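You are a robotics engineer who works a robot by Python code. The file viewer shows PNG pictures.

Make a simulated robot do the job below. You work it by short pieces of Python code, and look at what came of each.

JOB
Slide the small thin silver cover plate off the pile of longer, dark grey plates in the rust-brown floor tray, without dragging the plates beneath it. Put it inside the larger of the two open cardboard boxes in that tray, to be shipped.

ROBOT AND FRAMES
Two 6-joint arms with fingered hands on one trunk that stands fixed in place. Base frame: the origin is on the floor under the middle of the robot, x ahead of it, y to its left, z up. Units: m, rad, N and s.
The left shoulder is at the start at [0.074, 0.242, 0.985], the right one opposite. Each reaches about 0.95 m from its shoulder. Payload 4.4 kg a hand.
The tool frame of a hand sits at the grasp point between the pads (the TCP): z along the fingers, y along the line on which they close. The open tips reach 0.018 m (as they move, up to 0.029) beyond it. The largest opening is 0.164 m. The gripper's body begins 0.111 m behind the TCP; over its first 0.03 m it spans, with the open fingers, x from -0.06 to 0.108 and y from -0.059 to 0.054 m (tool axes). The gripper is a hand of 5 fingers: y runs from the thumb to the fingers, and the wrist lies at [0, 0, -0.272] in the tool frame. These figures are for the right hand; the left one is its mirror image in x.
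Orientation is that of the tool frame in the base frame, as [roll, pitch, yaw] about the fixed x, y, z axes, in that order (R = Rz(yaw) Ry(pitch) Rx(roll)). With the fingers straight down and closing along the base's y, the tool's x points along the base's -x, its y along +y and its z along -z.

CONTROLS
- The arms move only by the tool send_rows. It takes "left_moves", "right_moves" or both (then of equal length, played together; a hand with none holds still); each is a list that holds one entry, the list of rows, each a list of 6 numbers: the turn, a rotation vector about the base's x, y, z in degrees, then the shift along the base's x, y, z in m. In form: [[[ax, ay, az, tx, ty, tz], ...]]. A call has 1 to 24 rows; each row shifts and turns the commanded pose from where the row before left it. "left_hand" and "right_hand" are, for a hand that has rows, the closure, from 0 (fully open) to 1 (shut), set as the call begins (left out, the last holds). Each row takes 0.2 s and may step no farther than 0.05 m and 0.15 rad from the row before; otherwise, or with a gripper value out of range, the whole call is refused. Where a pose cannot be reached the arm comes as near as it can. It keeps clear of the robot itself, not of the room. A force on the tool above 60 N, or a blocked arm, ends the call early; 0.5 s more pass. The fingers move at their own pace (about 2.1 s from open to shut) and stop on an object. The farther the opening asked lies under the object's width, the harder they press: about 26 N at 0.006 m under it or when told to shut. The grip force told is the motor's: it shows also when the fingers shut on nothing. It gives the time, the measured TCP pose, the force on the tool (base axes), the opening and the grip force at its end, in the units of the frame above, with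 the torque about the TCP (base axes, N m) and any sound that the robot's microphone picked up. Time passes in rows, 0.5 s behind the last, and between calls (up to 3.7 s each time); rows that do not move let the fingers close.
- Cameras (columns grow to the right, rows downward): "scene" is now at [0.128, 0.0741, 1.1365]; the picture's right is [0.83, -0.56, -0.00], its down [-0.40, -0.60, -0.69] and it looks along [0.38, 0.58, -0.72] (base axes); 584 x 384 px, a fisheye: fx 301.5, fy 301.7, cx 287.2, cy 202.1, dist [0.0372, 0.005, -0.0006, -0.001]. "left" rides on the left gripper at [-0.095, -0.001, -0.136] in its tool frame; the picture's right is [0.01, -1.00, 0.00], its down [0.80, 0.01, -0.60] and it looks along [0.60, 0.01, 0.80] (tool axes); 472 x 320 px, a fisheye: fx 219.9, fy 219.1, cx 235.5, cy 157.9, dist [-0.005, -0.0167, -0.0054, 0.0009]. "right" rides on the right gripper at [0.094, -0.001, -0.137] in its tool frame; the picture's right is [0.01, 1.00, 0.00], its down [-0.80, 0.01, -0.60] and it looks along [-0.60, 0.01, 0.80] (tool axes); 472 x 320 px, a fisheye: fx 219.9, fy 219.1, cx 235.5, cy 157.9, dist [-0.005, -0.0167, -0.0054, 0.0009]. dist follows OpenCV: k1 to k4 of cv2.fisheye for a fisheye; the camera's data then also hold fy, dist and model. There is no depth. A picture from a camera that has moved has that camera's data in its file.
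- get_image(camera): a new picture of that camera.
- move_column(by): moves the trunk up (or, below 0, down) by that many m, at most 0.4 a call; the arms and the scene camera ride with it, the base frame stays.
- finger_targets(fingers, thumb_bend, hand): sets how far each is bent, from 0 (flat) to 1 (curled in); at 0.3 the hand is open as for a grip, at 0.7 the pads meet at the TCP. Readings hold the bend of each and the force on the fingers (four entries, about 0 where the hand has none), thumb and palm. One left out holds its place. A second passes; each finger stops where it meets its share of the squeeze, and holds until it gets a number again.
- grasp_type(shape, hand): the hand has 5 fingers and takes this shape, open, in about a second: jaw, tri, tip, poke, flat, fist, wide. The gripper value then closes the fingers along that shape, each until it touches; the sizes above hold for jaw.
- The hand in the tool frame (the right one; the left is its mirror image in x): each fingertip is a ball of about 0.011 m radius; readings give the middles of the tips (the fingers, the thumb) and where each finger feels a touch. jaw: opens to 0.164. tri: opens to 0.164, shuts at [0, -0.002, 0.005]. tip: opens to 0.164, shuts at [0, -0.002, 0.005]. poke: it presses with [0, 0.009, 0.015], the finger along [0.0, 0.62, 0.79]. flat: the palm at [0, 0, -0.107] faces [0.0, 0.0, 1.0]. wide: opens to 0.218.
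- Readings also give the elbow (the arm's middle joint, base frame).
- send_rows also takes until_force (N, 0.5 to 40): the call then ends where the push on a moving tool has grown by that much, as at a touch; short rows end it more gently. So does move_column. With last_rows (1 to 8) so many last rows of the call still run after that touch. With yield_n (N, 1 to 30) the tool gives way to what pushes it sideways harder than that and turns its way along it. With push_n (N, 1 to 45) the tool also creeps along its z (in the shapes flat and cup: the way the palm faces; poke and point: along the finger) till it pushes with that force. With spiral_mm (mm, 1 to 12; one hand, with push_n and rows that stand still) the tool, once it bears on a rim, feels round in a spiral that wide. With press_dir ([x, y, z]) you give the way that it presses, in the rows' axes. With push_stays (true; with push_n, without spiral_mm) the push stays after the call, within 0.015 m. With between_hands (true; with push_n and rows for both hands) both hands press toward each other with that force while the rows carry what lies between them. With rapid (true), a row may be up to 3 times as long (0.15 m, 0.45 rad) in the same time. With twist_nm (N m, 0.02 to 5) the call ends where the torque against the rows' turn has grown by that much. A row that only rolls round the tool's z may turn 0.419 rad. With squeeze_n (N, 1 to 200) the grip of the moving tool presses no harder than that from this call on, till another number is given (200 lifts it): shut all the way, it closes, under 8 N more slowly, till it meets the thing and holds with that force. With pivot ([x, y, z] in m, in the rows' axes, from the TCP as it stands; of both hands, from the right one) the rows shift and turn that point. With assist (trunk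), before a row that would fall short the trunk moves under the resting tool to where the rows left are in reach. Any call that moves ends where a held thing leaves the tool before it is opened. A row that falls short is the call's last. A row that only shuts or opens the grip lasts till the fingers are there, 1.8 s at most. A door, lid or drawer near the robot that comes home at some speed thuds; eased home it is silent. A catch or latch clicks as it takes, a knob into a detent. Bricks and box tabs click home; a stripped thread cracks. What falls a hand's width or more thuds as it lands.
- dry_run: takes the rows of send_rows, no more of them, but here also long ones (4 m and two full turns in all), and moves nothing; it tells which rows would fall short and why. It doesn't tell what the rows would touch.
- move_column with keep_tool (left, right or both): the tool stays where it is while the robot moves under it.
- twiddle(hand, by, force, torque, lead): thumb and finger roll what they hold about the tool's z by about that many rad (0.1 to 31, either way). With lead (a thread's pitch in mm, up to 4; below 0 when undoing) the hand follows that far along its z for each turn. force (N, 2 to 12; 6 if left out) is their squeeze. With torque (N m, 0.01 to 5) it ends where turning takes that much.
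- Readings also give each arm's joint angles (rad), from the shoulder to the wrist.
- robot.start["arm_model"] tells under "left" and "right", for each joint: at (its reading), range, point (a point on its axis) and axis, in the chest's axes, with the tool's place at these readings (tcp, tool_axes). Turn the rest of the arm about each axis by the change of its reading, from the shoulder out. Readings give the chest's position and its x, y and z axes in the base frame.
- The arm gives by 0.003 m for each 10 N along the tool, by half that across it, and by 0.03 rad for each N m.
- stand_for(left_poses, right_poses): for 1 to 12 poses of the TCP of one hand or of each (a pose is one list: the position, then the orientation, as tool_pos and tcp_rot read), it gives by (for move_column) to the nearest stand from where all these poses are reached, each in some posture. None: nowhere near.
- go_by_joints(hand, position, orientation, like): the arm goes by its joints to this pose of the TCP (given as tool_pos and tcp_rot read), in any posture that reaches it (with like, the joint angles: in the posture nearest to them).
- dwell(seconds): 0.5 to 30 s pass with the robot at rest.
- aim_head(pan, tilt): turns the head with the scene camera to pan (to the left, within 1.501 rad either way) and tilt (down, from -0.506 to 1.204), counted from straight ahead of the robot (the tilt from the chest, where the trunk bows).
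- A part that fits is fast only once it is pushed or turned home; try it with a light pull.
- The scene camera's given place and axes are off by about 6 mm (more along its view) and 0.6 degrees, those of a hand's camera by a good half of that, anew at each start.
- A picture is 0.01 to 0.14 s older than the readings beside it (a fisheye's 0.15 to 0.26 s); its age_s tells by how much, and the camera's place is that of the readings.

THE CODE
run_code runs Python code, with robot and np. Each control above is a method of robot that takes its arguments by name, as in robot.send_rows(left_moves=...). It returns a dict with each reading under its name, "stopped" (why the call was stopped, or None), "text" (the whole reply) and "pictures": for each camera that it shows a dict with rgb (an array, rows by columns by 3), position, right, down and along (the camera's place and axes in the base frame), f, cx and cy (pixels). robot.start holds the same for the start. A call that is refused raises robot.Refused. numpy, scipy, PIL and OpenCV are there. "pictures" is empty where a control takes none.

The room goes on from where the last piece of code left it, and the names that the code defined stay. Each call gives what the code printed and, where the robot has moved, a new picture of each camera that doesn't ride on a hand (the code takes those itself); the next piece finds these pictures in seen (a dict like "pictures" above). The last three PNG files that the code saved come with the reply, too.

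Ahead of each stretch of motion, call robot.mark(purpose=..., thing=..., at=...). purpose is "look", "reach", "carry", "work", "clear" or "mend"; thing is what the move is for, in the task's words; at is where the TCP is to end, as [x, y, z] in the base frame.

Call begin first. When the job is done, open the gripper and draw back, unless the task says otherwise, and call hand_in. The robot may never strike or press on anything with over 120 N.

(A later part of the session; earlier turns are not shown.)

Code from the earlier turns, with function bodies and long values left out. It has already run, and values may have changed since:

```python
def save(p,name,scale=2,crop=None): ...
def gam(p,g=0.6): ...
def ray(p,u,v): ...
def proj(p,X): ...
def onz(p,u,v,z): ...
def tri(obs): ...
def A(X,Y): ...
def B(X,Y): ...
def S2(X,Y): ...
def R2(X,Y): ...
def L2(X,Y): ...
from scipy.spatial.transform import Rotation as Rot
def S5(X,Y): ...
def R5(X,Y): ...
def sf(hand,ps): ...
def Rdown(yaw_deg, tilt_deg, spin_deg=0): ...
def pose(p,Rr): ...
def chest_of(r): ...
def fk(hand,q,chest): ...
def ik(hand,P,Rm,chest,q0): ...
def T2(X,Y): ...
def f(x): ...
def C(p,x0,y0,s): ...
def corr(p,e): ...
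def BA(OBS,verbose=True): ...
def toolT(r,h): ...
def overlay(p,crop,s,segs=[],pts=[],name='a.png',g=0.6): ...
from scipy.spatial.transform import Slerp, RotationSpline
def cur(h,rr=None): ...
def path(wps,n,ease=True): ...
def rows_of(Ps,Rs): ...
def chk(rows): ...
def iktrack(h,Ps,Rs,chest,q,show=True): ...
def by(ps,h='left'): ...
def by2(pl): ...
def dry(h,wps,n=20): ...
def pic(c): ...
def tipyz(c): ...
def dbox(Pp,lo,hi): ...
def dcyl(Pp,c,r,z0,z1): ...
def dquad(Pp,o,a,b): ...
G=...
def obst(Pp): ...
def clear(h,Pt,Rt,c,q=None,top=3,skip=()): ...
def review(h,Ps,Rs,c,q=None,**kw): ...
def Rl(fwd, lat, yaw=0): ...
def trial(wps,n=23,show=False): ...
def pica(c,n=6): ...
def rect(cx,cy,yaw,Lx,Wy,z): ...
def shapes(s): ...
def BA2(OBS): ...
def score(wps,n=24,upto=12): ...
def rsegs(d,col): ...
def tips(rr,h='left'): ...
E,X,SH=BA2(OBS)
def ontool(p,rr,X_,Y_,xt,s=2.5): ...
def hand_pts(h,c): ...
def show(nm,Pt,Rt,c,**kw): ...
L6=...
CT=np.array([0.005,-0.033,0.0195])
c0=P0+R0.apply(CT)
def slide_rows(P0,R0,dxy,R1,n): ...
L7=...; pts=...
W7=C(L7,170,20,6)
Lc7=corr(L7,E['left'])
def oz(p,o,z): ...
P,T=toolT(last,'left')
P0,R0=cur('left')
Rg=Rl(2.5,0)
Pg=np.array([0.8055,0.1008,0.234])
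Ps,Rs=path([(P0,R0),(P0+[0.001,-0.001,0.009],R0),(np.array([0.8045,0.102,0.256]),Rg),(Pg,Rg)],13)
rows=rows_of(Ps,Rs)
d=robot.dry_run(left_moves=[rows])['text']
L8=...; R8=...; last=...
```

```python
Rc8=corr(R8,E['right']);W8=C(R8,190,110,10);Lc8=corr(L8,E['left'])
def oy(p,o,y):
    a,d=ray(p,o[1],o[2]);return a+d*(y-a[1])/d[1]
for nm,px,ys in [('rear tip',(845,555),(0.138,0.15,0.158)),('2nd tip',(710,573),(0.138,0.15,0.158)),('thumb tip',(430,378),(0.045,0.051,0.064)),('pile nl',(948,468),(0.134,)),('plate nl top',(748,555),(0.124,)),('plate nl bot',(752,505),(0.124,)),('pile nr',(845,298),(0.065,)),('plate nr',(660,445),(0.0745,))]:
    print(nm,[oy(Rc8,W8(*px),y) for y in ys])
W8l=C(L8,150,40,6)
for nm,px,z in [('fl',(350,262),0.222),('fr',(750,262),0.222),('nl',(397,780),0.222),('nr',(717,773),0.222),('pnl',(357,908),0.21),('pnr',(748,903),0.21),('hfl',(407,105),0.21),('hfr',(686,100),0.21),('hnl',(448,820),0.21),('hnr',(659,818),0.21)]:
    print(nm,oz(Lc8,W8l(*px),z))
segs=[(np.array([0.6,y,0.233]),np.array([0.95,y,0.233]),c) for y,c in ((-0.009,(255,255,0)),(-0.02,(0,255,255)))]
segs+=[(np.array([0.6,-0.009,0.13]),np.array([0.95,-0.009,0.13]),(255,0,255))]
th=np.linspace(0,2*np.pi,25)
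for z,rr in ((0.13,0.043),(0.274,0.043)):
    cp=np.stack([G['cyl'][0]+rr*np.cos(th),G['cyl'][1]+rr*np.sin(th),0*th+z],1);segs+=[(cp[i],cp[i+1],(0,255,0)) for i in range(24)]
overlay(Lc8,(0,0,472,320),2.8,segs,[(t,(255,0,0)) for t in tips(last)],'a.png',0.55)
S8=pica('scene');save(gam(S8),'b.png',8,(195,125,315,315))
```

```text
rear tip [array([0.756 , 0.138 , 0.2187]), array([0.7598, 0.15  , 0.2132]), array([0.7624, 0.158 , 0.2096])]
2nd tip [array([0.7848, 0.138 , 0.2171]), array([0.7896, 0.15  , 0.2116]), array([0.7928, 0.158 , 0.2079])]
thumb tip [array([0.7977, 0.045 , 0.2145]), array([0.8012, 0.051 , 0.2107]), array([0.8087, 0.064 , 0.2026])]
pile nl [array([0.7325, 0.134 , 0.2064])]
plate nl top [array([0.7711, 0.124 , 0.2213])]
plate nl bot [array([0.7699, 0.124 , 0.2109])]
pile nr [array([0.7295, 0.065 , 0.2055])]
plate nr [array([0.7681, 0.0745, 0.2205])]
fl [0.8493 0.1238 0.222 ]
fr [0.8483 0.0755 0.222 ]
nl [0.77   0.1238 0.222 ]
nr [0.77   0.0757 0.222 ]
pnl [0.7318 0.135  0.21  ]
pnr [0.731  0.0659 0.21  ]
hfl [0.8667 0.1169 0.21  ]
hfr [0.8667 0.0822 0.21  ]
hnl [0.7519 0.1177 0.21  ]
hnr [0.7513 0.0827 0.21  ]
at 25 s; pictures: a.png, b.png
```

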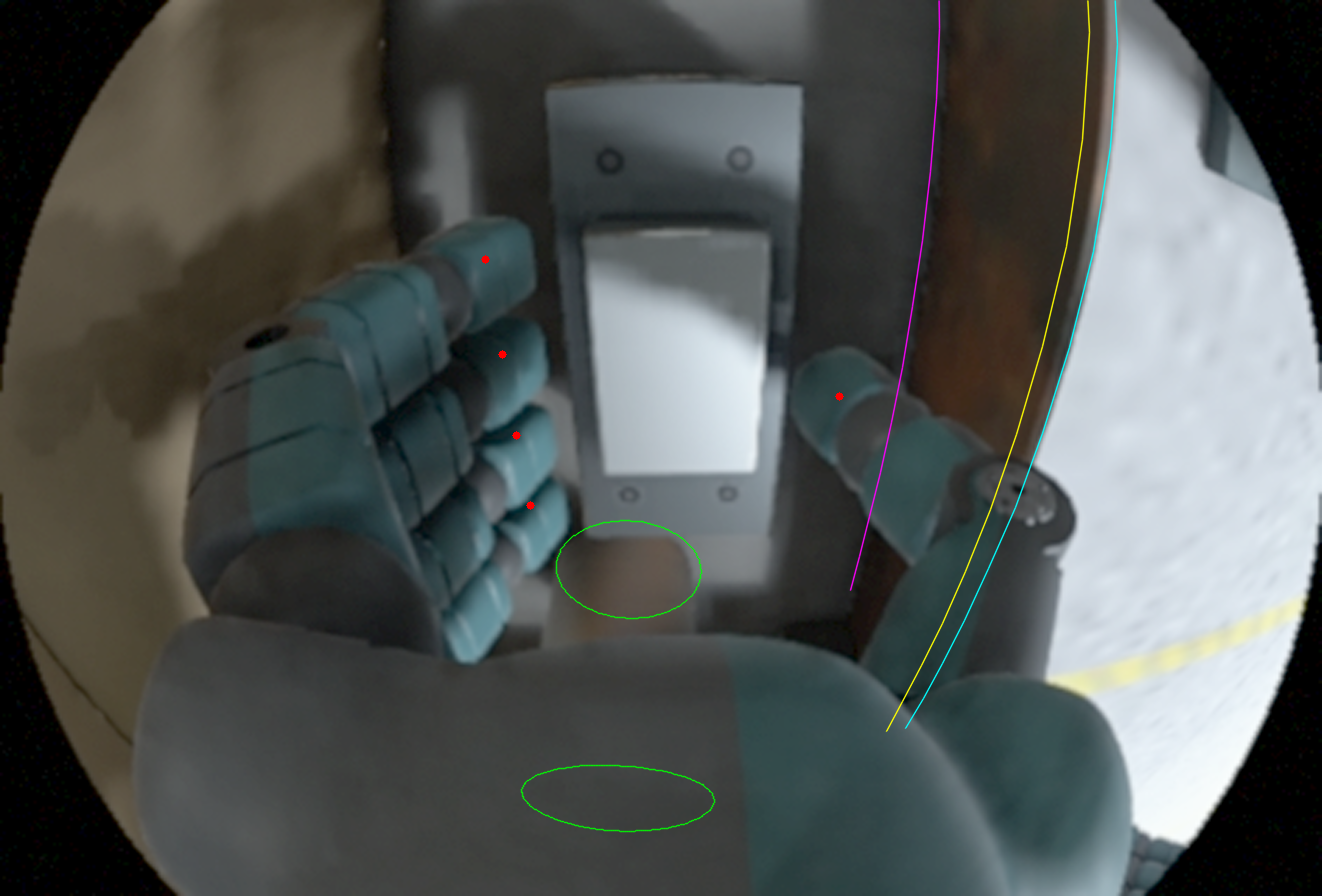

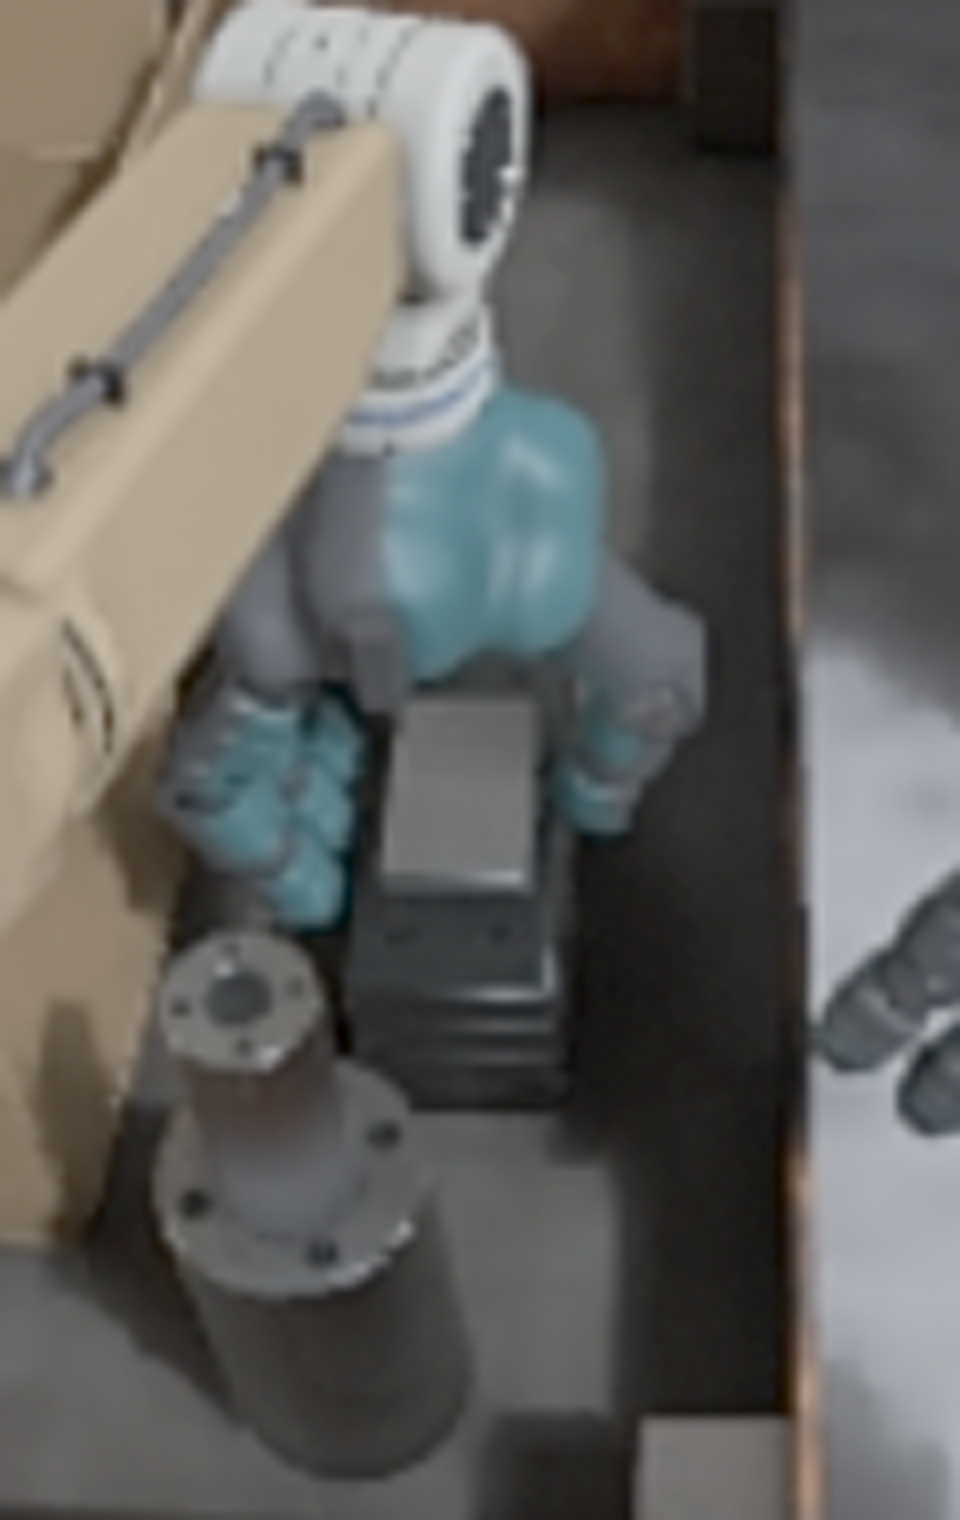

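```python
chL=chest_of(last);OFF={h:fk(h,last[h+'_joint angles'],chL)[0]-np.array(last[h+'_tool_pos']) for h in ('left','right')}
P0,R0=cur('left');FG=np.array([0,0.046,0.006]);f0=P0+R0.apply(FG);print(f0)
R1=Rl(1.5,2.5);R2_=Rl(1.5,5)
f1=f0+[-0.008,-0.0135,-0.0005];f2=f0+[-0.014,-0.0265,-0.001]
Pa,Ra=path([(P0,R0),(f1-R1.apply(FG),R1)],3,False);Pb,Rb=path([(Pa[-1],R1),(f2-R2_.apply(FG),R2_)],5,False)
rows=rows_of(Pa,Ra)+rows_of(Pb,Rb)
review('left',np.vstack([Pa,Pb[1:]]),Rot.concatenate([Ra,Rb[1:]]),0.58,top=3)
d=robot.dry_run(left_moves=[rows])['text'];print(d)
def look(tag=None):
    global Lp,Rp
    Lp=pica('left');Rp=pica('right')
    segs=rsegs(rect(*SH[:6]),(255,0,0))+rsegs(rect(*SH[6:12]),(0,255,0))
    overlay(corr(Lp,E['left']),(130,10,350,230),5,segs,[(X[k],(0,255,255)) for k in ('h_fl','h_fr','h_nl','h_nr')],'a.png',0.6)
    save(gam(Rp,.6),'b.png',8,(190,100,340,220))
def brief(r):
    print('\n'.join(l for l in r['text'].split('\n') if not l.startswith(('right','chest','head','trunk'))))
if 'every row' in d:
    robot.mark(purpose="work",thing="silver cover plate, slid to the pile's edge",at=[float(x) for x in Pb[-1]])
    last=robot.send_rows(left_moves=[rows+[[0.]*6]*0],until_force=7);brief(last);print(tips(last));look()
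```

```text
[0.8031 0.1494 0.2262]
0 [0.803 0.103 0.232] [ 1.56  0.14  0.4   0.17 -1.39  1.82] 0.0 [(0.009, 'pile', 'thumb'), (0.039, 'boxR', 'fing'), (0.043, 'wallR', 'thumb')]
1 [0.8   0.099 0.231] [ 1.56  0.13  0.4   0.16 -1.4   1.84] 0.0 [(0.008, 'pile', 'fing'), (0.038, 'wallR', 'thumb'), (0.044, 'boxR', 'fing')]
2 [0.798 0.094 0.23 ] [ 1.56  0.12  0.41  0.14 -1.4   1.85] 0.0 [(0.006, 'pile', 'fing'), (0.033, 'wallR', 'thumb'), (0.049, 'boxR', 'fing')]
3 [0.795 0.09  0.23 ] [ 1.56  0.11  0.41  0.12 -1.41  1.87] 0.0 [(0.004, 'pile', 'fing'), (0.028, 'wallR', 'thumb'), (0.054, 'boxR', 'fing')]
4 [0.794 0.087 0.229] [ 1.57  0.1   0.4   0.11 -1.41  1.88] 0.0 [(0.003, 'pile', 'fing'), (0.026, 'wallR', 'thumb'), (0.058, 'boxR', 'fing')]
5 [0.793 0.084 0.229] [ 1.57  0.09  0.39  0.1  -1.4   1.88] 0.0 [(0.003, 'pile', 'fing'), (0.023, 'wallR', 'thumb'), (0.061, 'boxR', 'fing')]
6 [0.791 0.082 0.228] [ 1.58  0.09  0.38  0.08 -1.4   1.89] 0.0 [(0.003, 'pile', 'fing'), (0.02, 'wallR', 'thumb'), (0.064, 'boxR', 'fing')]
7 [0.79  0.079 0.228] [ 1.58  0.08  0.37  0.07 -1.4   1.9 ] 0.0 [(0.003, 'pile', 'fing'), (0.017, 'wallR', 'thumb'), (0.066, 'cyl_low', 'fing')]
8 [0.789 0.077 0.227] [ 1.59  0.07  0.35  0.06 -1.39  1.91] 0.0 [(0.003, 'pile', 'fing'), (0.014, 'wallR', 'thumb'), (0.064, 'cyl_low', 'fing')]
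every row is in reach
left fingertips at the last pose, as now bent (base frame): [[0.833, 0.123, 0.226], [0.804, 0.123, 0.225], [0.776, 0.123, 0.224], [0.747, 0.123, 0.223], [0.79, 0.027, 0.22]]
t: 27.2
left_tool_pos: [0.7884, 0.0767, 0.2275]
left_tcp_rot: [3.052, 0.025, -3.139]
left_wrist_force: [-1.4, 0.4, 0.2]
left_wrist_torque: [0.01, 0.01, -0.03]
left_finger_gap: 0.0702
left_grasp_force: 0.0
left_shape: jaw
left_bend: [0.53, 0.53]
left_finger forces: [0.1, 0.1, 0.1, 0.0, 0.1, 0.0]
left_fingertips: [[-0.0428, 0.0461, 0.006], [-0.0142, 0.0457, 0.006], [0.014, 0.046, 0.006], [0.0428, 0.0458, 0.0059], [0.0, -0.0501, 0.003]]
left_joint angles: [1.56, 0.07, 0.0, 0.415, 0.051, -1.419, 1.915]
left_elbow: [0.475, 0.1506, 0.5868]
left joints allow a turn about the tool's z of: [4.887, -1.047]
[[0.8311 0.1233 0.2267]
 [0.8025 0.1228 0.226 ]
 [0.7743 0.123  0.2253]
 [0.7455 0.1227 0.2247]
 [0.7887 0.0271 0.22  ]]
at 27 s; pictures: scene, a.png, b.png
```

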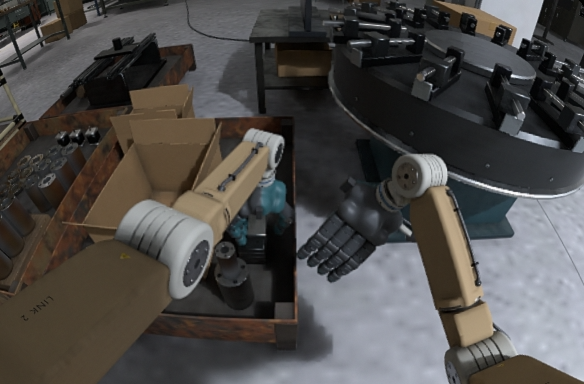

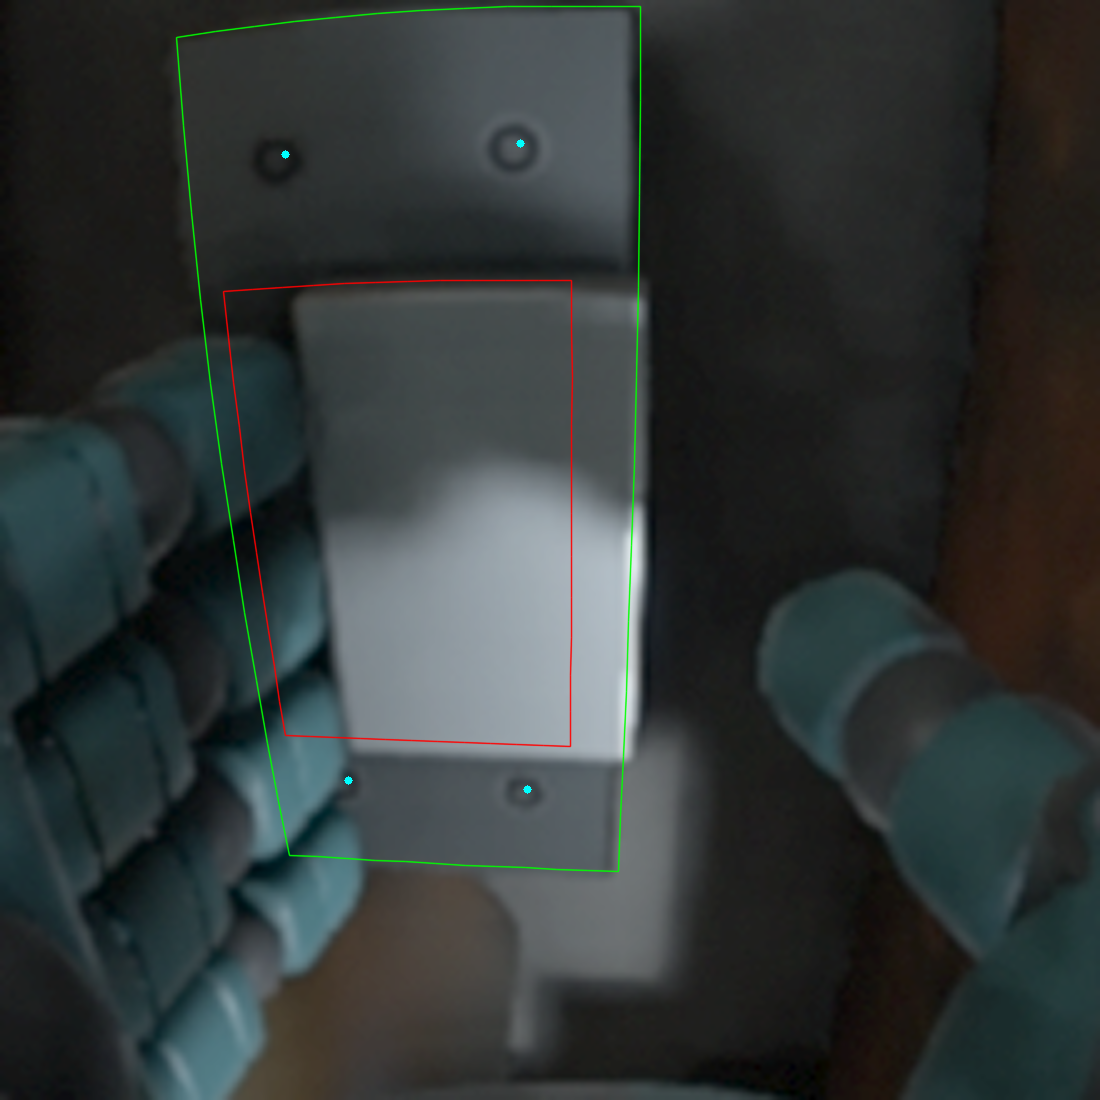

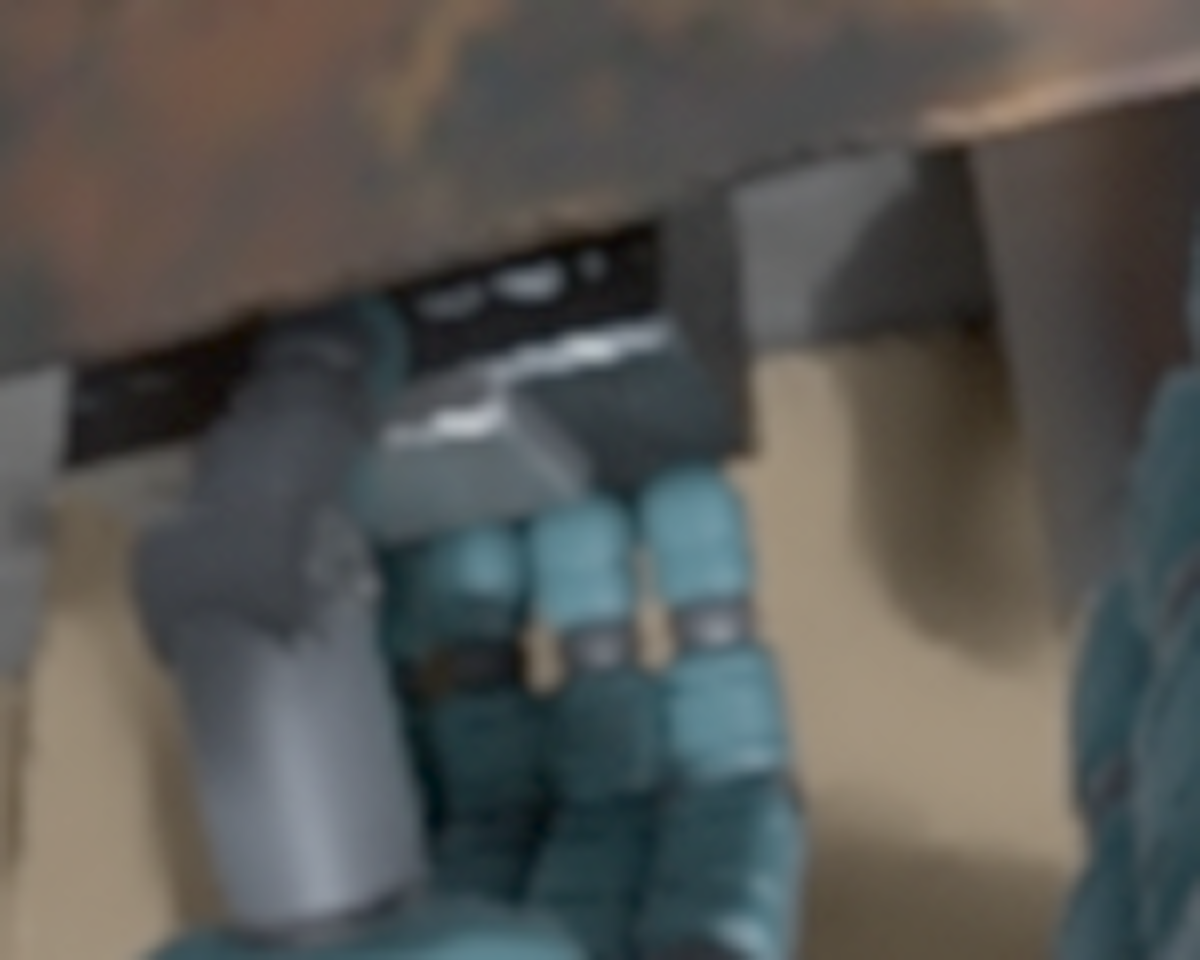

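```python
robot.mark(purpose="reach",thing="silver cover plate, by its edges",at=[0.788,0.077,0.224])
last=robot.send_rows(left_moves=[[[0,0,0,0,0,-0.001]]*7],until_force=2);brief(last);print(tips(last));look()
```

```text
t: 28.8
left_tool_pos: [0.7865, 0.0789, 0.2246]
left_tcp_rot: [3.042, 0.012, -3.139]
left_wrist_force: [0.4, 0.5, 0.3]
left_wrist_torque: [0.05, 0.07, 0.03]
left_finger_gap: 0.0703
left_grasp_force: 0.2
left_shape: jaw
left_bend: [0.53, 0.53]
left_finger forces: [0.1, 0.0, 0.0, 1.2, 0.1, 0.0]
left_fingertips: [[-0.0428, 0.0461, 0.006], [-0.0142, 0.0457, 0.006], [0.014, 0.046, 0.006], [0.0428, 0.0458, 0.0059], [0.0003, -0.0497, 0.0026]]
left_touch: [-, -, -, [0.0504, 0.0503, 0.0192], -]
left_joint angles: [1.745, 0.07, 0.0, 0.023, 0.087, -1.222, 1.908]
left_elbow: [0.494, 0.1324, 0.6465]
left joints allow a turn about the tool's z of: [4.887, -1.047]
stopped in row 5 (left hand): the force on the tool changed by as much as was asked; the commanded pose now lies on the row's line, as far along as the tool got
[[0.8292 0.1255 0.2237]
 [0.8006 0.125  0.2233]
 [0.7724 0.1252 0.223 ]
 [0.7436 0.1249 0.2228]
 [0.7864 0.0297 0.2171]]
at 29 s; pictures: scene, a.png, b.png
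```

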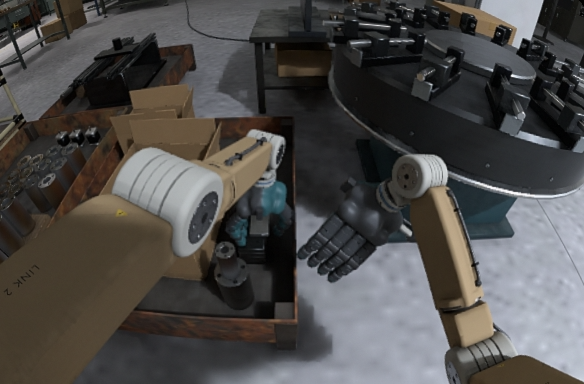

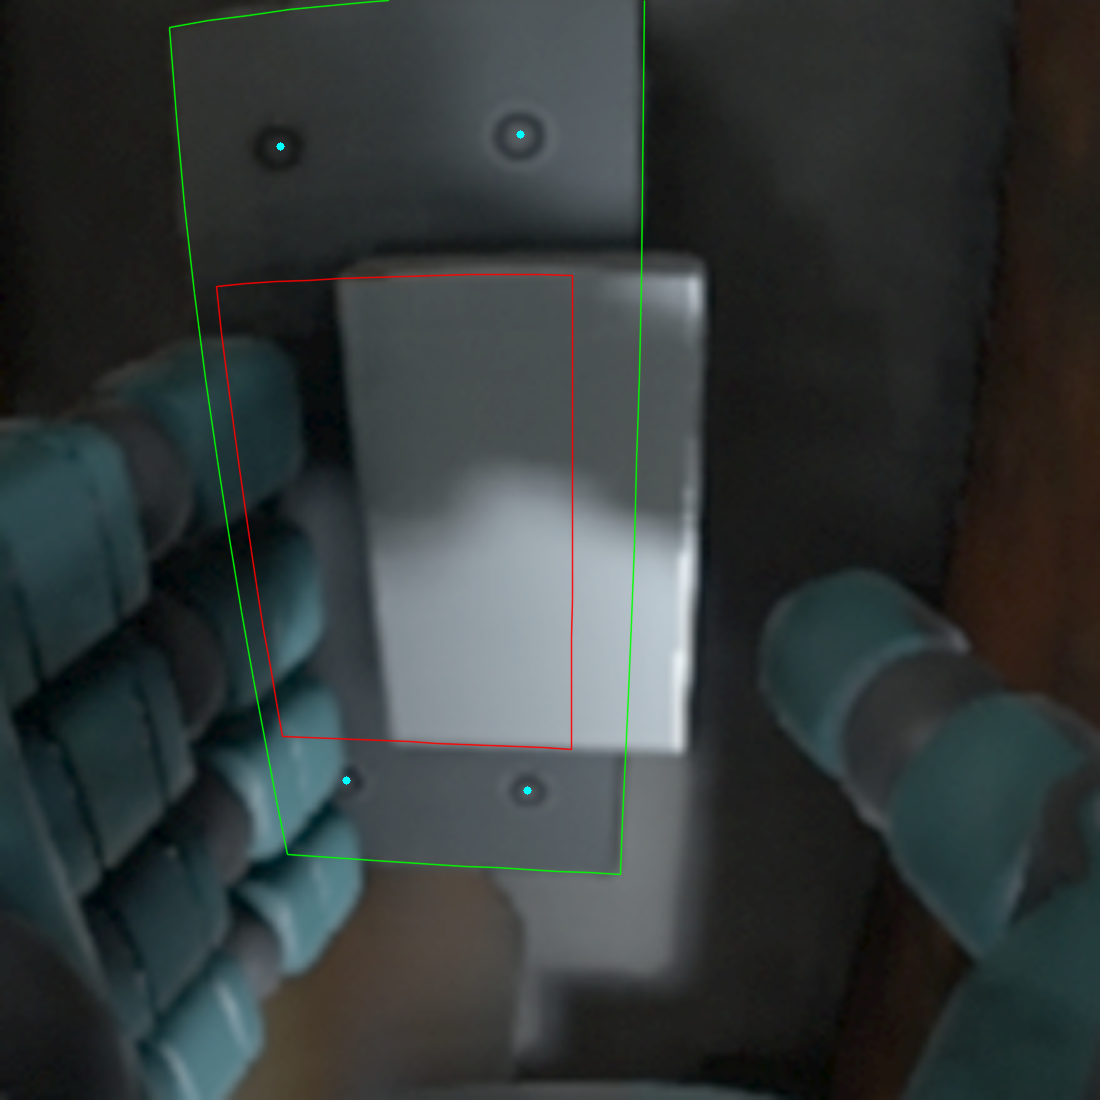

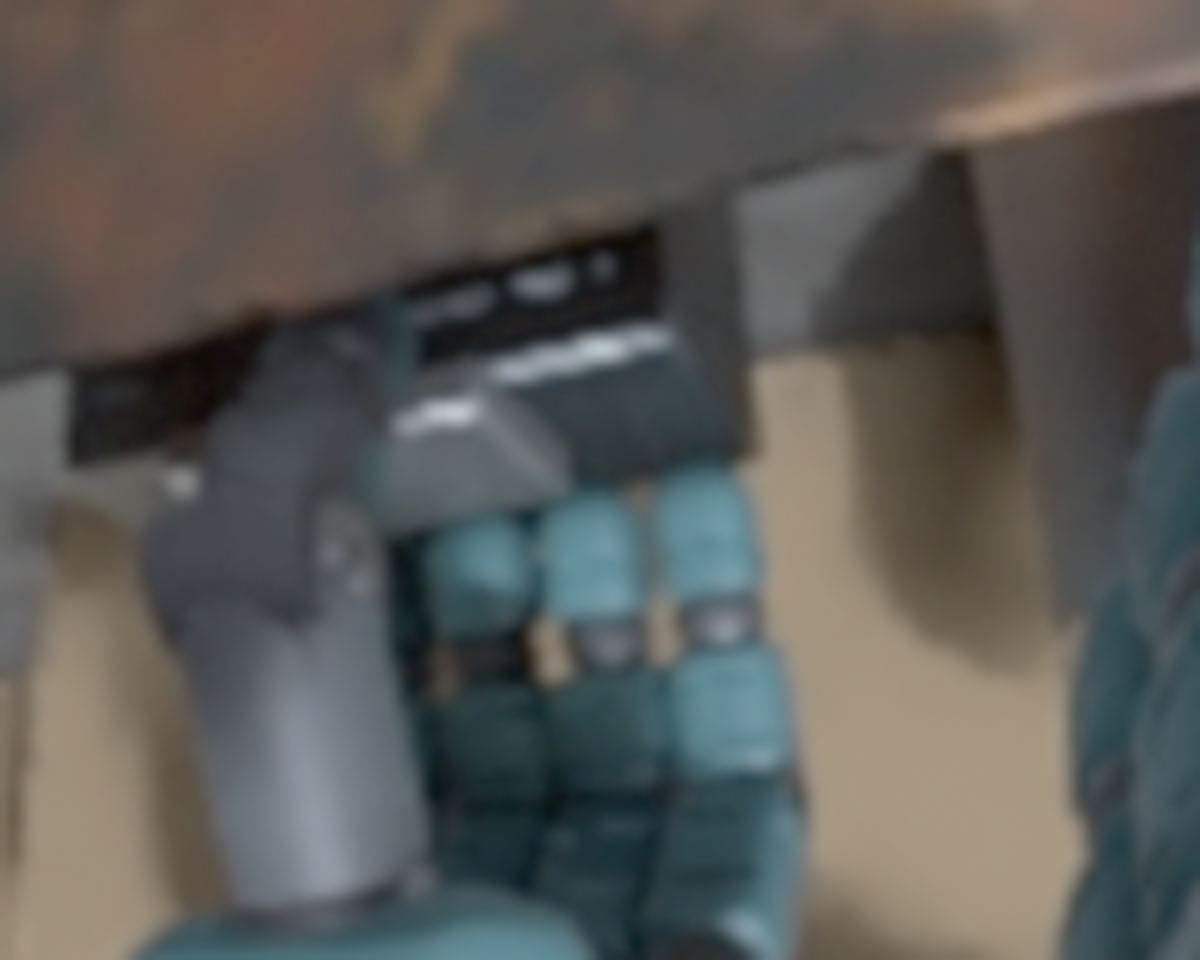

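```python
chL=chest_of(last);q=np.array(last['left_joint angles'])
for q4 in (0.03,0.1,0.2,0.3,0.4,0.5,0.6):
    qq=q.copy();qq[3]=q4;jp=fk('left',qq,chL)[2];print(q4,np.linalg.norm(jp[5]-jp[1]).round(4),np.linalg.norm(jp[5]-jp[0]).round(4))
OFF['left']=fk('left',q,chL)[0]-np.array(last['left_tool_pos']);print(OFF)
P0,R0=cur('left')
for dx in (0,0.001,0.002,0.004,0.008,0.016):
    for qi in (q,np.array([1.5,0.07,0,0.5,0.05,-1.45,1.9])):
        qq,e=ik('left',P0+OFF['left']-[dx,0,0],R0.as_matrix(),chL,qi);print(dx,np.round(qq,3),round(e,4))
print(robot.dry_run(left_moves=[[[0,0,0,-0.001,0,0]]*16])['text'])
Lcp=corr(Lp,E['left']);Wp=C(Lp,130,10,5)
for nm,px,z in [('fl',(336,275),0.222),('fr',(706,270),0.222),('nl',(390,742),0.222),('nr',(688,752),0.222)]:
    print(nm,oz(Lcp,Wp(*px),z))
```

```text
0.03 0.6808 0.6897
0.1 0.6822 0.691
0.2 0.6828 0.6916
0.3 0.6816 0.6904
0.4 0.6787 0.6875
0.5 0.6742 0.6829
0.6 0.6679 0.6766
{'left': array([-0.0029, -0.0036,  0.0084]), 'right': array([-0.0055, -0.0008,  0.0055])}
0 [ 1.699  0.072  0.     0.121  0.082 -1.282  1.909] 0.0
0 [ 1.646  0.071  0.     0.232  0.069 -1.341  1.913] 0.0
0.001 [ 1.727  0.072  0.     0.061  0.089 -1.25   1.907] 0.0
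0.001 [ 1.617  0.069  0.     0.292  0.062 -1.373  1.914] 0.0
0.002 [ 1.739  0.071  0.     0.035  0.092 -1.236  1.907] 0.0002
0.002 [ 1.598  0.068  0.     0.33   0.057 -1.393  1.915] 0.0
0.004 [ 1.739  0.07   0.     0.035  0.091 -1.238  1.908] 0.0016
0.004 [ 1.571  0.066  0.     0.386  0.05  -1.422  1.917] 0.0
0.008 [ 1.738  0.068  0.     0.035  0.09  -1.243  1.91 ] 0.0043
0.008 [ 1.53   0.062  0.     0.467  0.04  -1.464  1.918] 0.0
0.016 [ 1.736  0.064  0.     0.035  0.088 -1.253  1.914] 0.0097
0.016 [ 1.471  0.054  0.     0.584  0.023 -1.523  1.92 ] 0.0
left hand would fall short: row 6, 11, 15 (row 6: joint 3 at its end (1 is at the shoulder); short by 0.003 m and 0.0 rad; another posture of the arm reaches the last pose; with assist the robot looks for a place from which the rows are in reach)
left fingertips at the last pose, as now bent (base frame): [[0.814, 0.125, 0.224], [0.785, 0.125, 0.223], [0.757, 0.125, 0.222], [0.728, 0.125, 0.221], [0.771, 0.03, 0.217]]
fl [0.8479 0.1054 0.222 ]
fr [0.8488 0.0552 0.222 ]
nl [0.7684 0.1038 0.222 ]
nr [0.7691 0.0534 0.222 ]
at 29 s; pictures: scene
```

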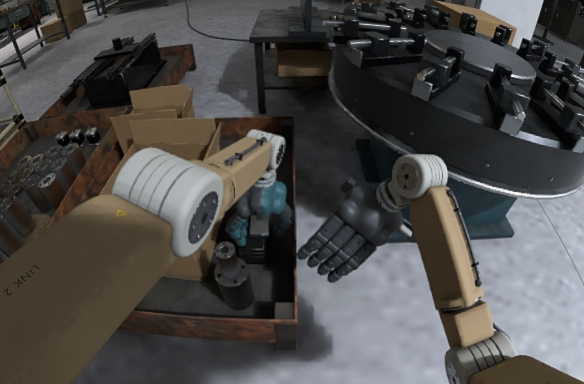

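```python
Rt=Rl(3,4.5);Pt=np.array([0.788,0.0805,0.2335])
qn,e=ik('left',Pt+OFF['left'],Rt.as_matrix(),chL,np.array([1.5,0.07,0,0.55,0.05,-1.45,1.9]));print(qn,e)
q2,e=ik('left',Pt-[0,0,0.007]+OFF['left'],Rt.as_matrix(),chL,qn);print(q2,e)
for s in np.linspace(0,1,7):
    p,Tm,_,_=fk('left',q+(qn-q)*s,chL);p=p-OFF['left'];print(round(s,2),p,(p+Tm@[0.0504,0.0503,0.0192])[2].round(4))
robot.mark(purpose="mend",thing="left elbow, stretched at the cover plate",at=[float(x) for x in Pt])
last=robot.go_by_joints(hand='left',position=[float(x) for x in Pt],orientation=[float(x) for x in Rt.as_euler('xyz')],like=[float(x) for x in qn])
brief(last);print(tips(last));look()
```

```text
[ 1.4865  0.0712  0.      0.5773  0.0427 -1.4867  1.9046] 1.2006286030650607e-13
[ 1.4951  0.0702  0.      0.5392  0.0438 -1.4569  1.9051] 5.773121969648793e-12
0.0 [0.7865 0.0789 0.2246] 0.2096
0.17 [0.7897 0.0771 0.2246] 0.2091
0.33 [0.7917 0.0762 0.2252] 0.2092
0.5 [0.7926 0.0761 0.2264] 0.21
0.67 [0.7922 0.0768 0.2282] 0.2113
0.83 [0.7907 0.0782 0.2306] 0.2132
1.0 [0.788  0.0805 0.2335] 0.2157
t: 30.2
left_tool_pos: [0.7879, 0.0814, 0.2355]
left_tcp_rot: [3.06, 0.048, 3.141]
left_wrist_force: [-0.5, 0.6, 0.1]
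left_wrist_torque: [0.0, -0.01, -0.03]
left_finger_gap: 0.0698
left_grasp_force: 0.2
left_shape: jaw
left_bend: [0.53, 0.53]
left_finger forces: [0.1, 0.0, 0.0, 0.0, 0.0, 0.1]
left_fingertips: [[-0.0428, 0.0461, 0.006], [-0.0142, 0.0457, 0.006], [0.014, 0.046, 0.006], [0.0428, 0.0458, 0.0059], [0.0003, -0.0497, 0.0026]]
left_joint angles: [1.478, 0.07, 0.0, 0.602, 0.033, -1.501, 1.906]
left_elbow: [0.4596, 0.1583, 0.5579]
[[0.8308 0.1278 0.2353]
 [0.8022 0.1274 0.2339]
 [0.7741 0.1277 0.2326]
 [0.7453 0.1276 0.2313]
 [0.7879 0.0321 0.2289]]
at 30 s; pictures: scene, a.png, b.png
```

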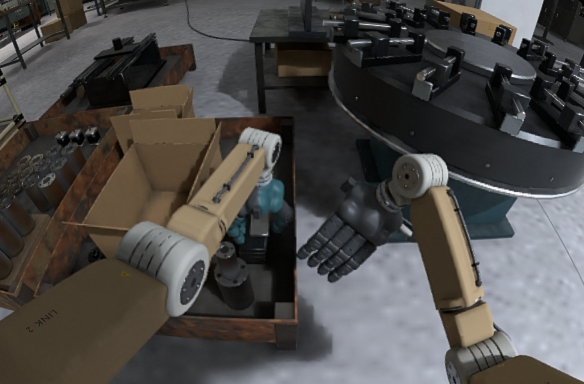

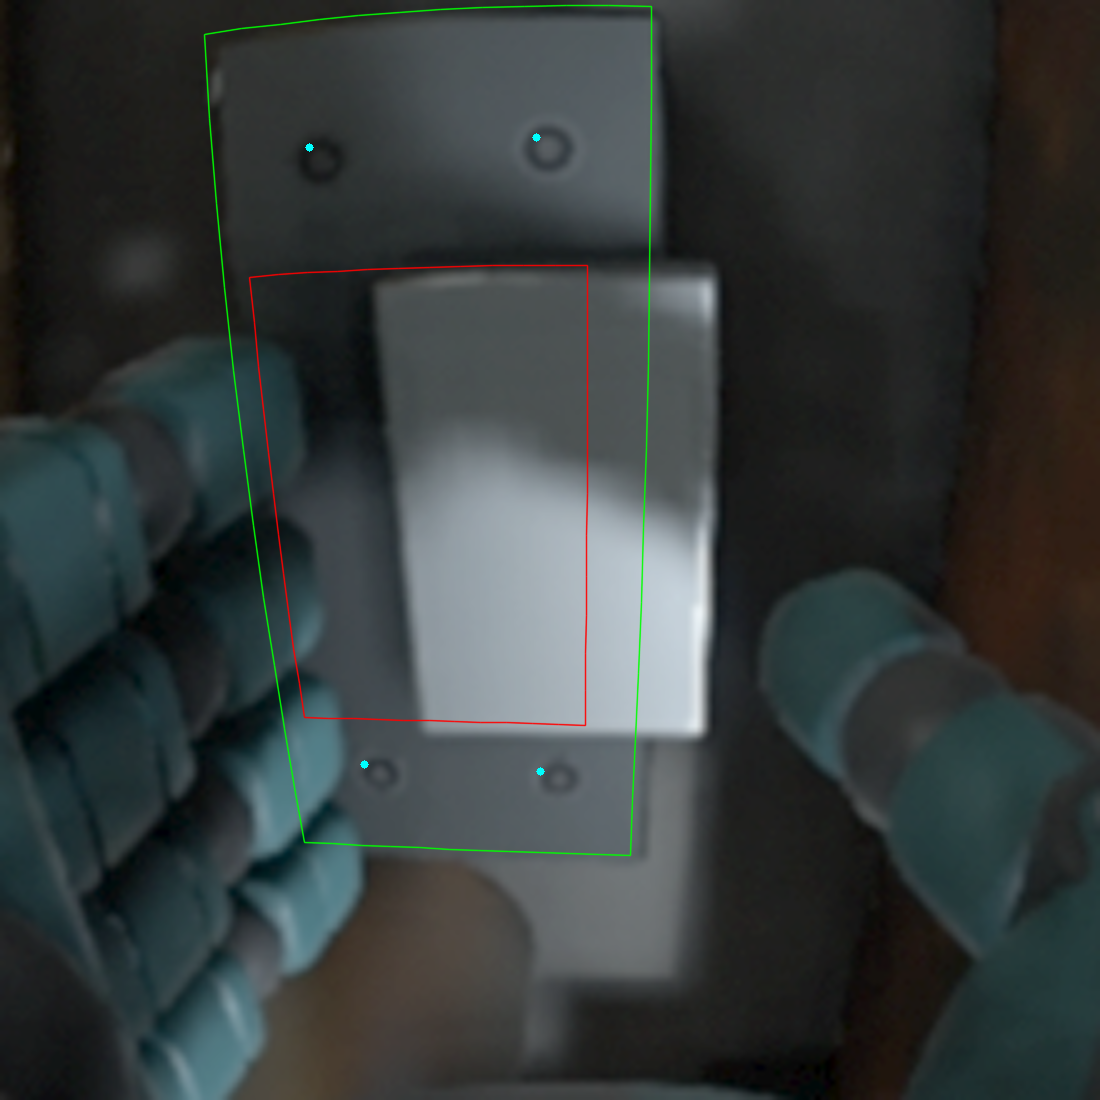

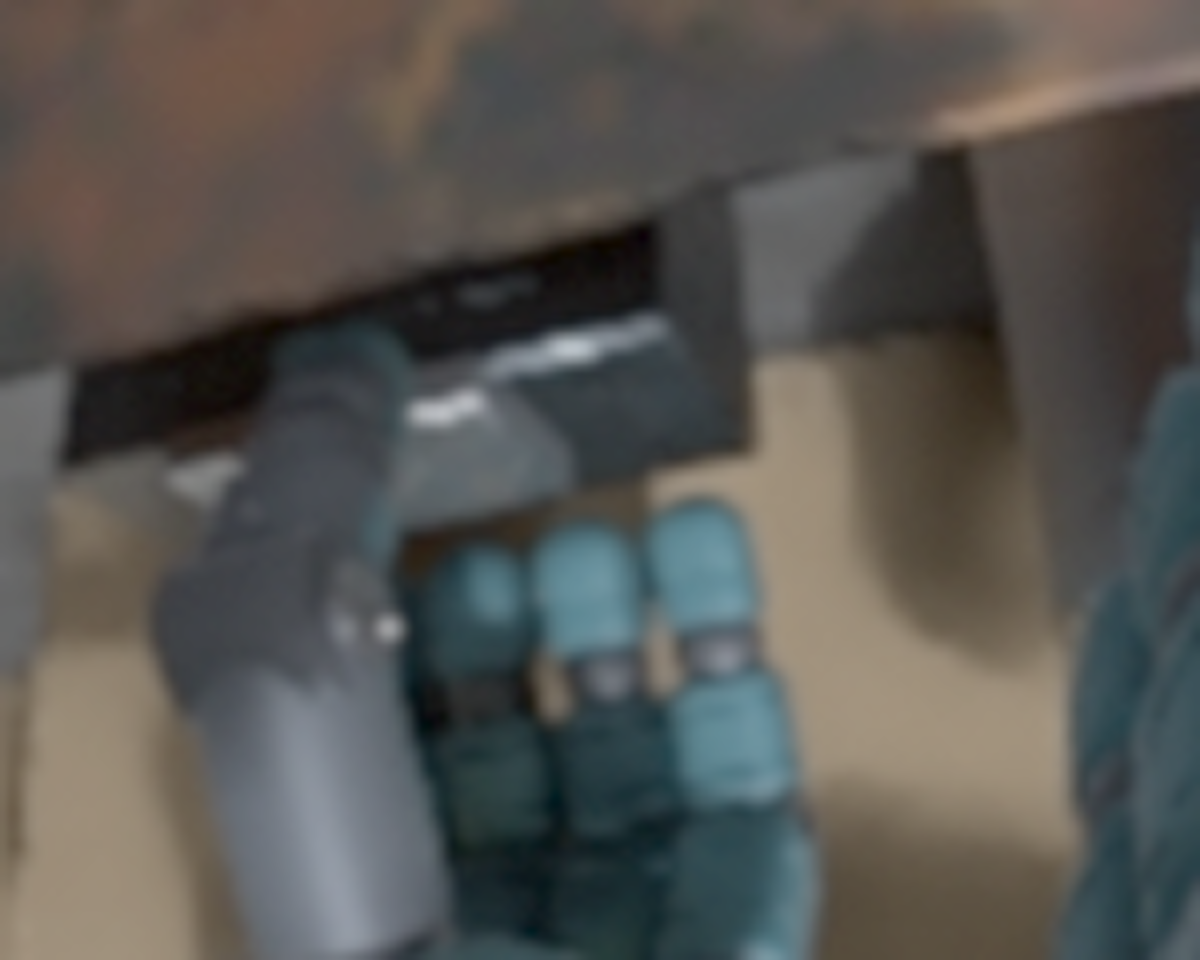

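```python
robot.mark(purpose="reach",thing="silver cover plate, by its edges",at=[0.788,0.0795,0.2285])
last=robot.send_rows(left_moves=[[[0,0,0,0,-0.001,-0.003],[0,0,0,0,-0.001,-0.0025],[0,0,0,0,0,-0.0015]]],left_hand=0.63,until_force=3)
print(tips(last),last['stopped'])
last=robot.send_rows(left_moves=[[[0.]*6]*3],left_hand=0.745,squeeze_n=8);brief(last);print(tips(last));look()
```

```text
[[0.8312 0.1207 0.2251]
 [0.8028 0.1207 0.2247]
 [0.7747 0.1205 0.2227]
 [0.7459 0.1198 0.2213]
 [0.7882 0.0354 0.2204]] None
t: 33.5
left_tool_pos: [0.7882, 0.0797, 0.2287]
left_tcp_rot: [3.055, 0.043, 3.138]
left_wrist_force: [-0.4, 1.1, 3.1]
left_mean force: [-0.08, 0.94, 3.14]
left_wrist_torque: [0.15, 0.13, -0.05]
left_finger_gap: 0.047
left_grasp_force: 8.3
left_shape: jaw
left_bend: [0.59, 0.59]
left_finger forces: [1.5, 2.3, 2.5, 3.4, 6.6, 0.0]
left_fingertips: [[-0.043, 0.0346, 0.0055], [-0.014, 0.0351, 0.0062], [0.0139, 0.035, 0.0064], [0.0431, 0.0347, 0.0061], [0.0, -0.0358, 0.0033]]
left_touch: [[-0.0431, 0.0261, 0.0104], [-0.0144, 0.025, 0.008], [0.0141, 0.0248, 0.0076], [0.0487, 0.0378, 0.0187], [0.0008, -0.0235, 0.0036]]
left_joint angles: [1.501, 0.068, 0.0, 0.536, 0.031, -1.464, 1.908]
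left_elbow: [0.4643, 0.1574, 0.5645]
left joints allow a turn about the tool's z of: [4.887, -1.047]
[[0.8314 0.1145 0.2281]
 [0.8024 0.1152 0.2262]
 [0.7746 0.1152 0.2248]
 [0.7454 0.115  0.2238]
 [0.7883 0.0443 0.2223]]
at 33 s; pictures: scene, a.png, b.png
```

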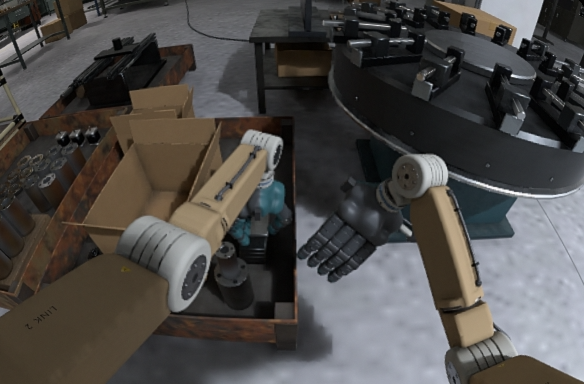

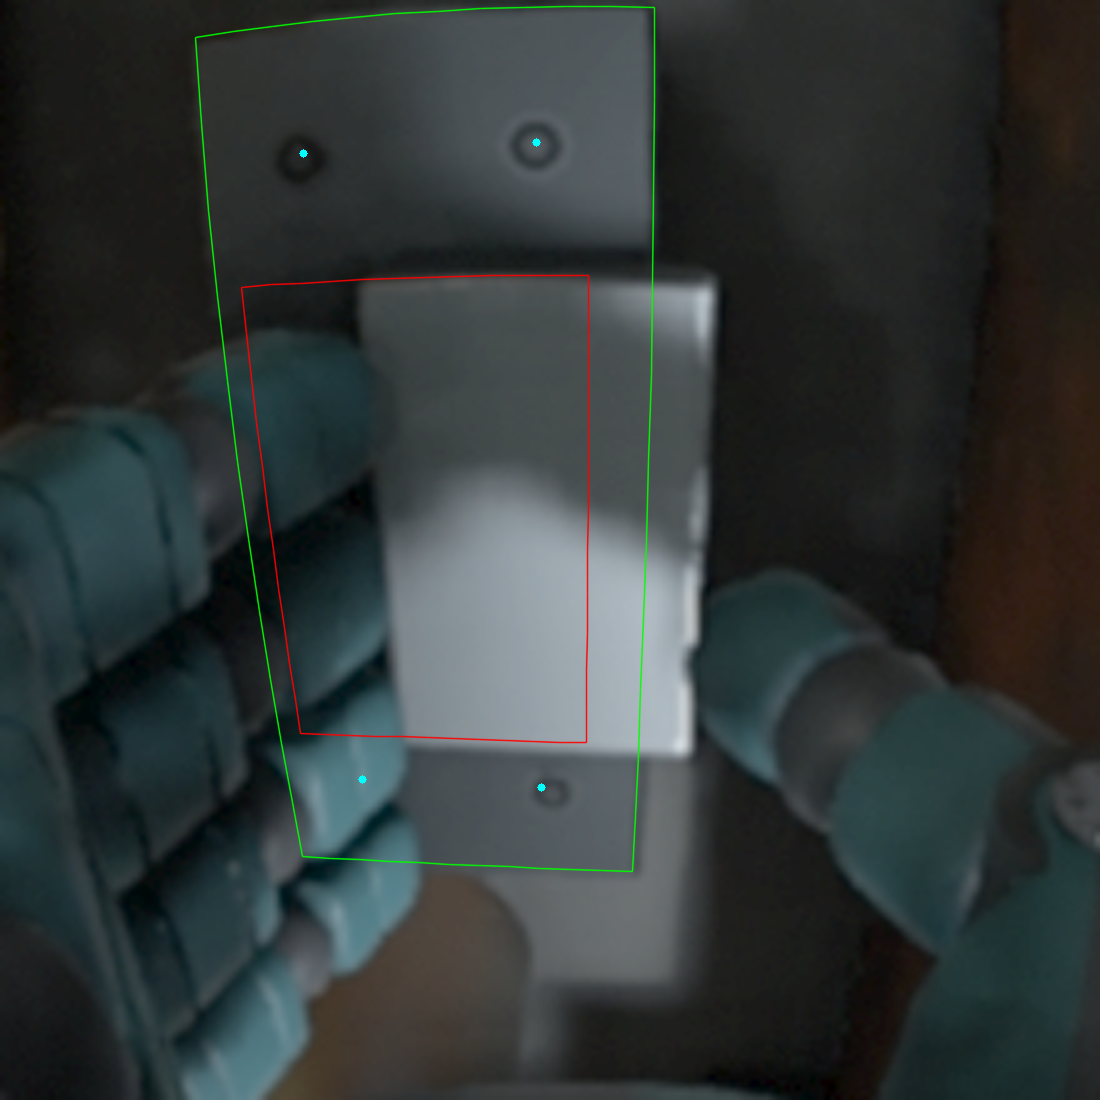

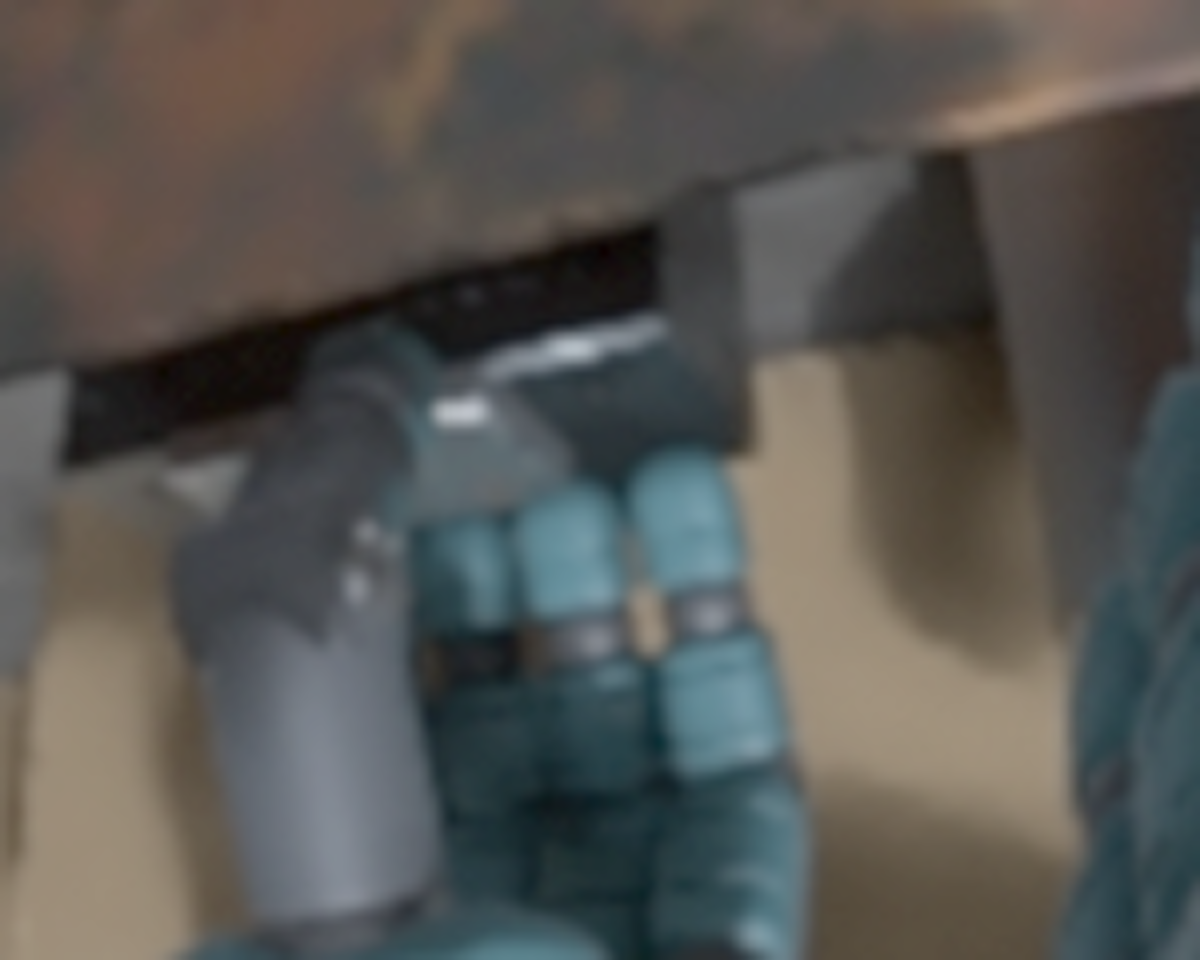

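```python
P0,R0=cur('left')
Ps,Rs=path([(P0,R0),(P0+[-0.046,0,0.0005],R0)],9)
rows=rows_of(Ps,Rs);rows[0][5]+=0.0005
OFF['left']=fk('left',last['left_joint angles'],chL)[0]-P0
show('end',Ps[-1],R0,0.72)
d=robot.dry_run(left_moves=[rows])['text'];print(d)
if 'every row' in d:
    robot.mark(purpose="work",thing="silver cover plate, slid along the pile",at=[float(x) for x in Ps[-1]])
    last=robot.send_rows(left_moves=[rows],push_n=1,press_dir=[0,0,-1]);brief(last);print(tips(last));look()
```

```text
end [0.742 0.08  0.229] [ 1.29  0.03  0.94 -0.03 -1.67  1.9 ] 0.0 [(0.005, 'pile', 'fing'), (0.017, 'cyl_low', 'fing'), (0.022, 'wallR', 'thumb'), (0.029, 'cyl_top', 'body'), (0.072, 'boxR', 'fing')]
every row is in reach
left fingertips at the last pose, as now bent (base frame): [[0.785, 0.114, 0.227], [0.756, 0.114, 0.225], [0.728, 0.114, 0.224], [0.699, 0.114, 0.222], [0.742, 0.043, 0.222]]
t: 35.6
left_tool_pos: [0.7435, 0.0777, 0.2272]
left_tcp_rot: [3.059, 0.049, 3.139]
left_wrist_force: [0.1, 0.8, 0.9]
left_wrist_torque: [0.07, 0.0, 0.01]
left_finger_gap: 0.0467
left_grasp_force: 8.0
left_shape: jaw
left_bend: [0.59, 0.59]
left_finger forces: [1.2, 2.5, 3.5, 0.0, 6.9, 0.0]
left_fingertips: [[-0.0423, 0.0343, 0.0067], [-0.0136, 0.0343, 0.0063], [0.0137, 0.0338, 0.0061], [0.0434, 0.034, 0.0062], [0.0001, -0.0369, 0.0032]]
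left_touch: [[-0.0428, 0.0253, 0.0103], [-0.0144, 0.0257, 0.0088], [0.0135, 0.0251, 0.0079], -, [0.0008, -0.0248, 0.0044]]
left_joint angles: [1.274, 0.021, 0.0, 0.962, -0.038, -1.663, 1.904]
left_elbow: [0.4157, 0.1672, 0.5028]
left joints allow a turn about the tool's z of: [4.887, -1.047]
[[0.786  0.1123 0.2254]
 [0.7573 0.1124 0.2244]
 [0.7301 0.1119 0.2232]
 [0.7004 0.1122 0.2217]
 [0.7436 0.0412 0.221 ]]
at 36 s; pictures: scene, a.png, b.png
```

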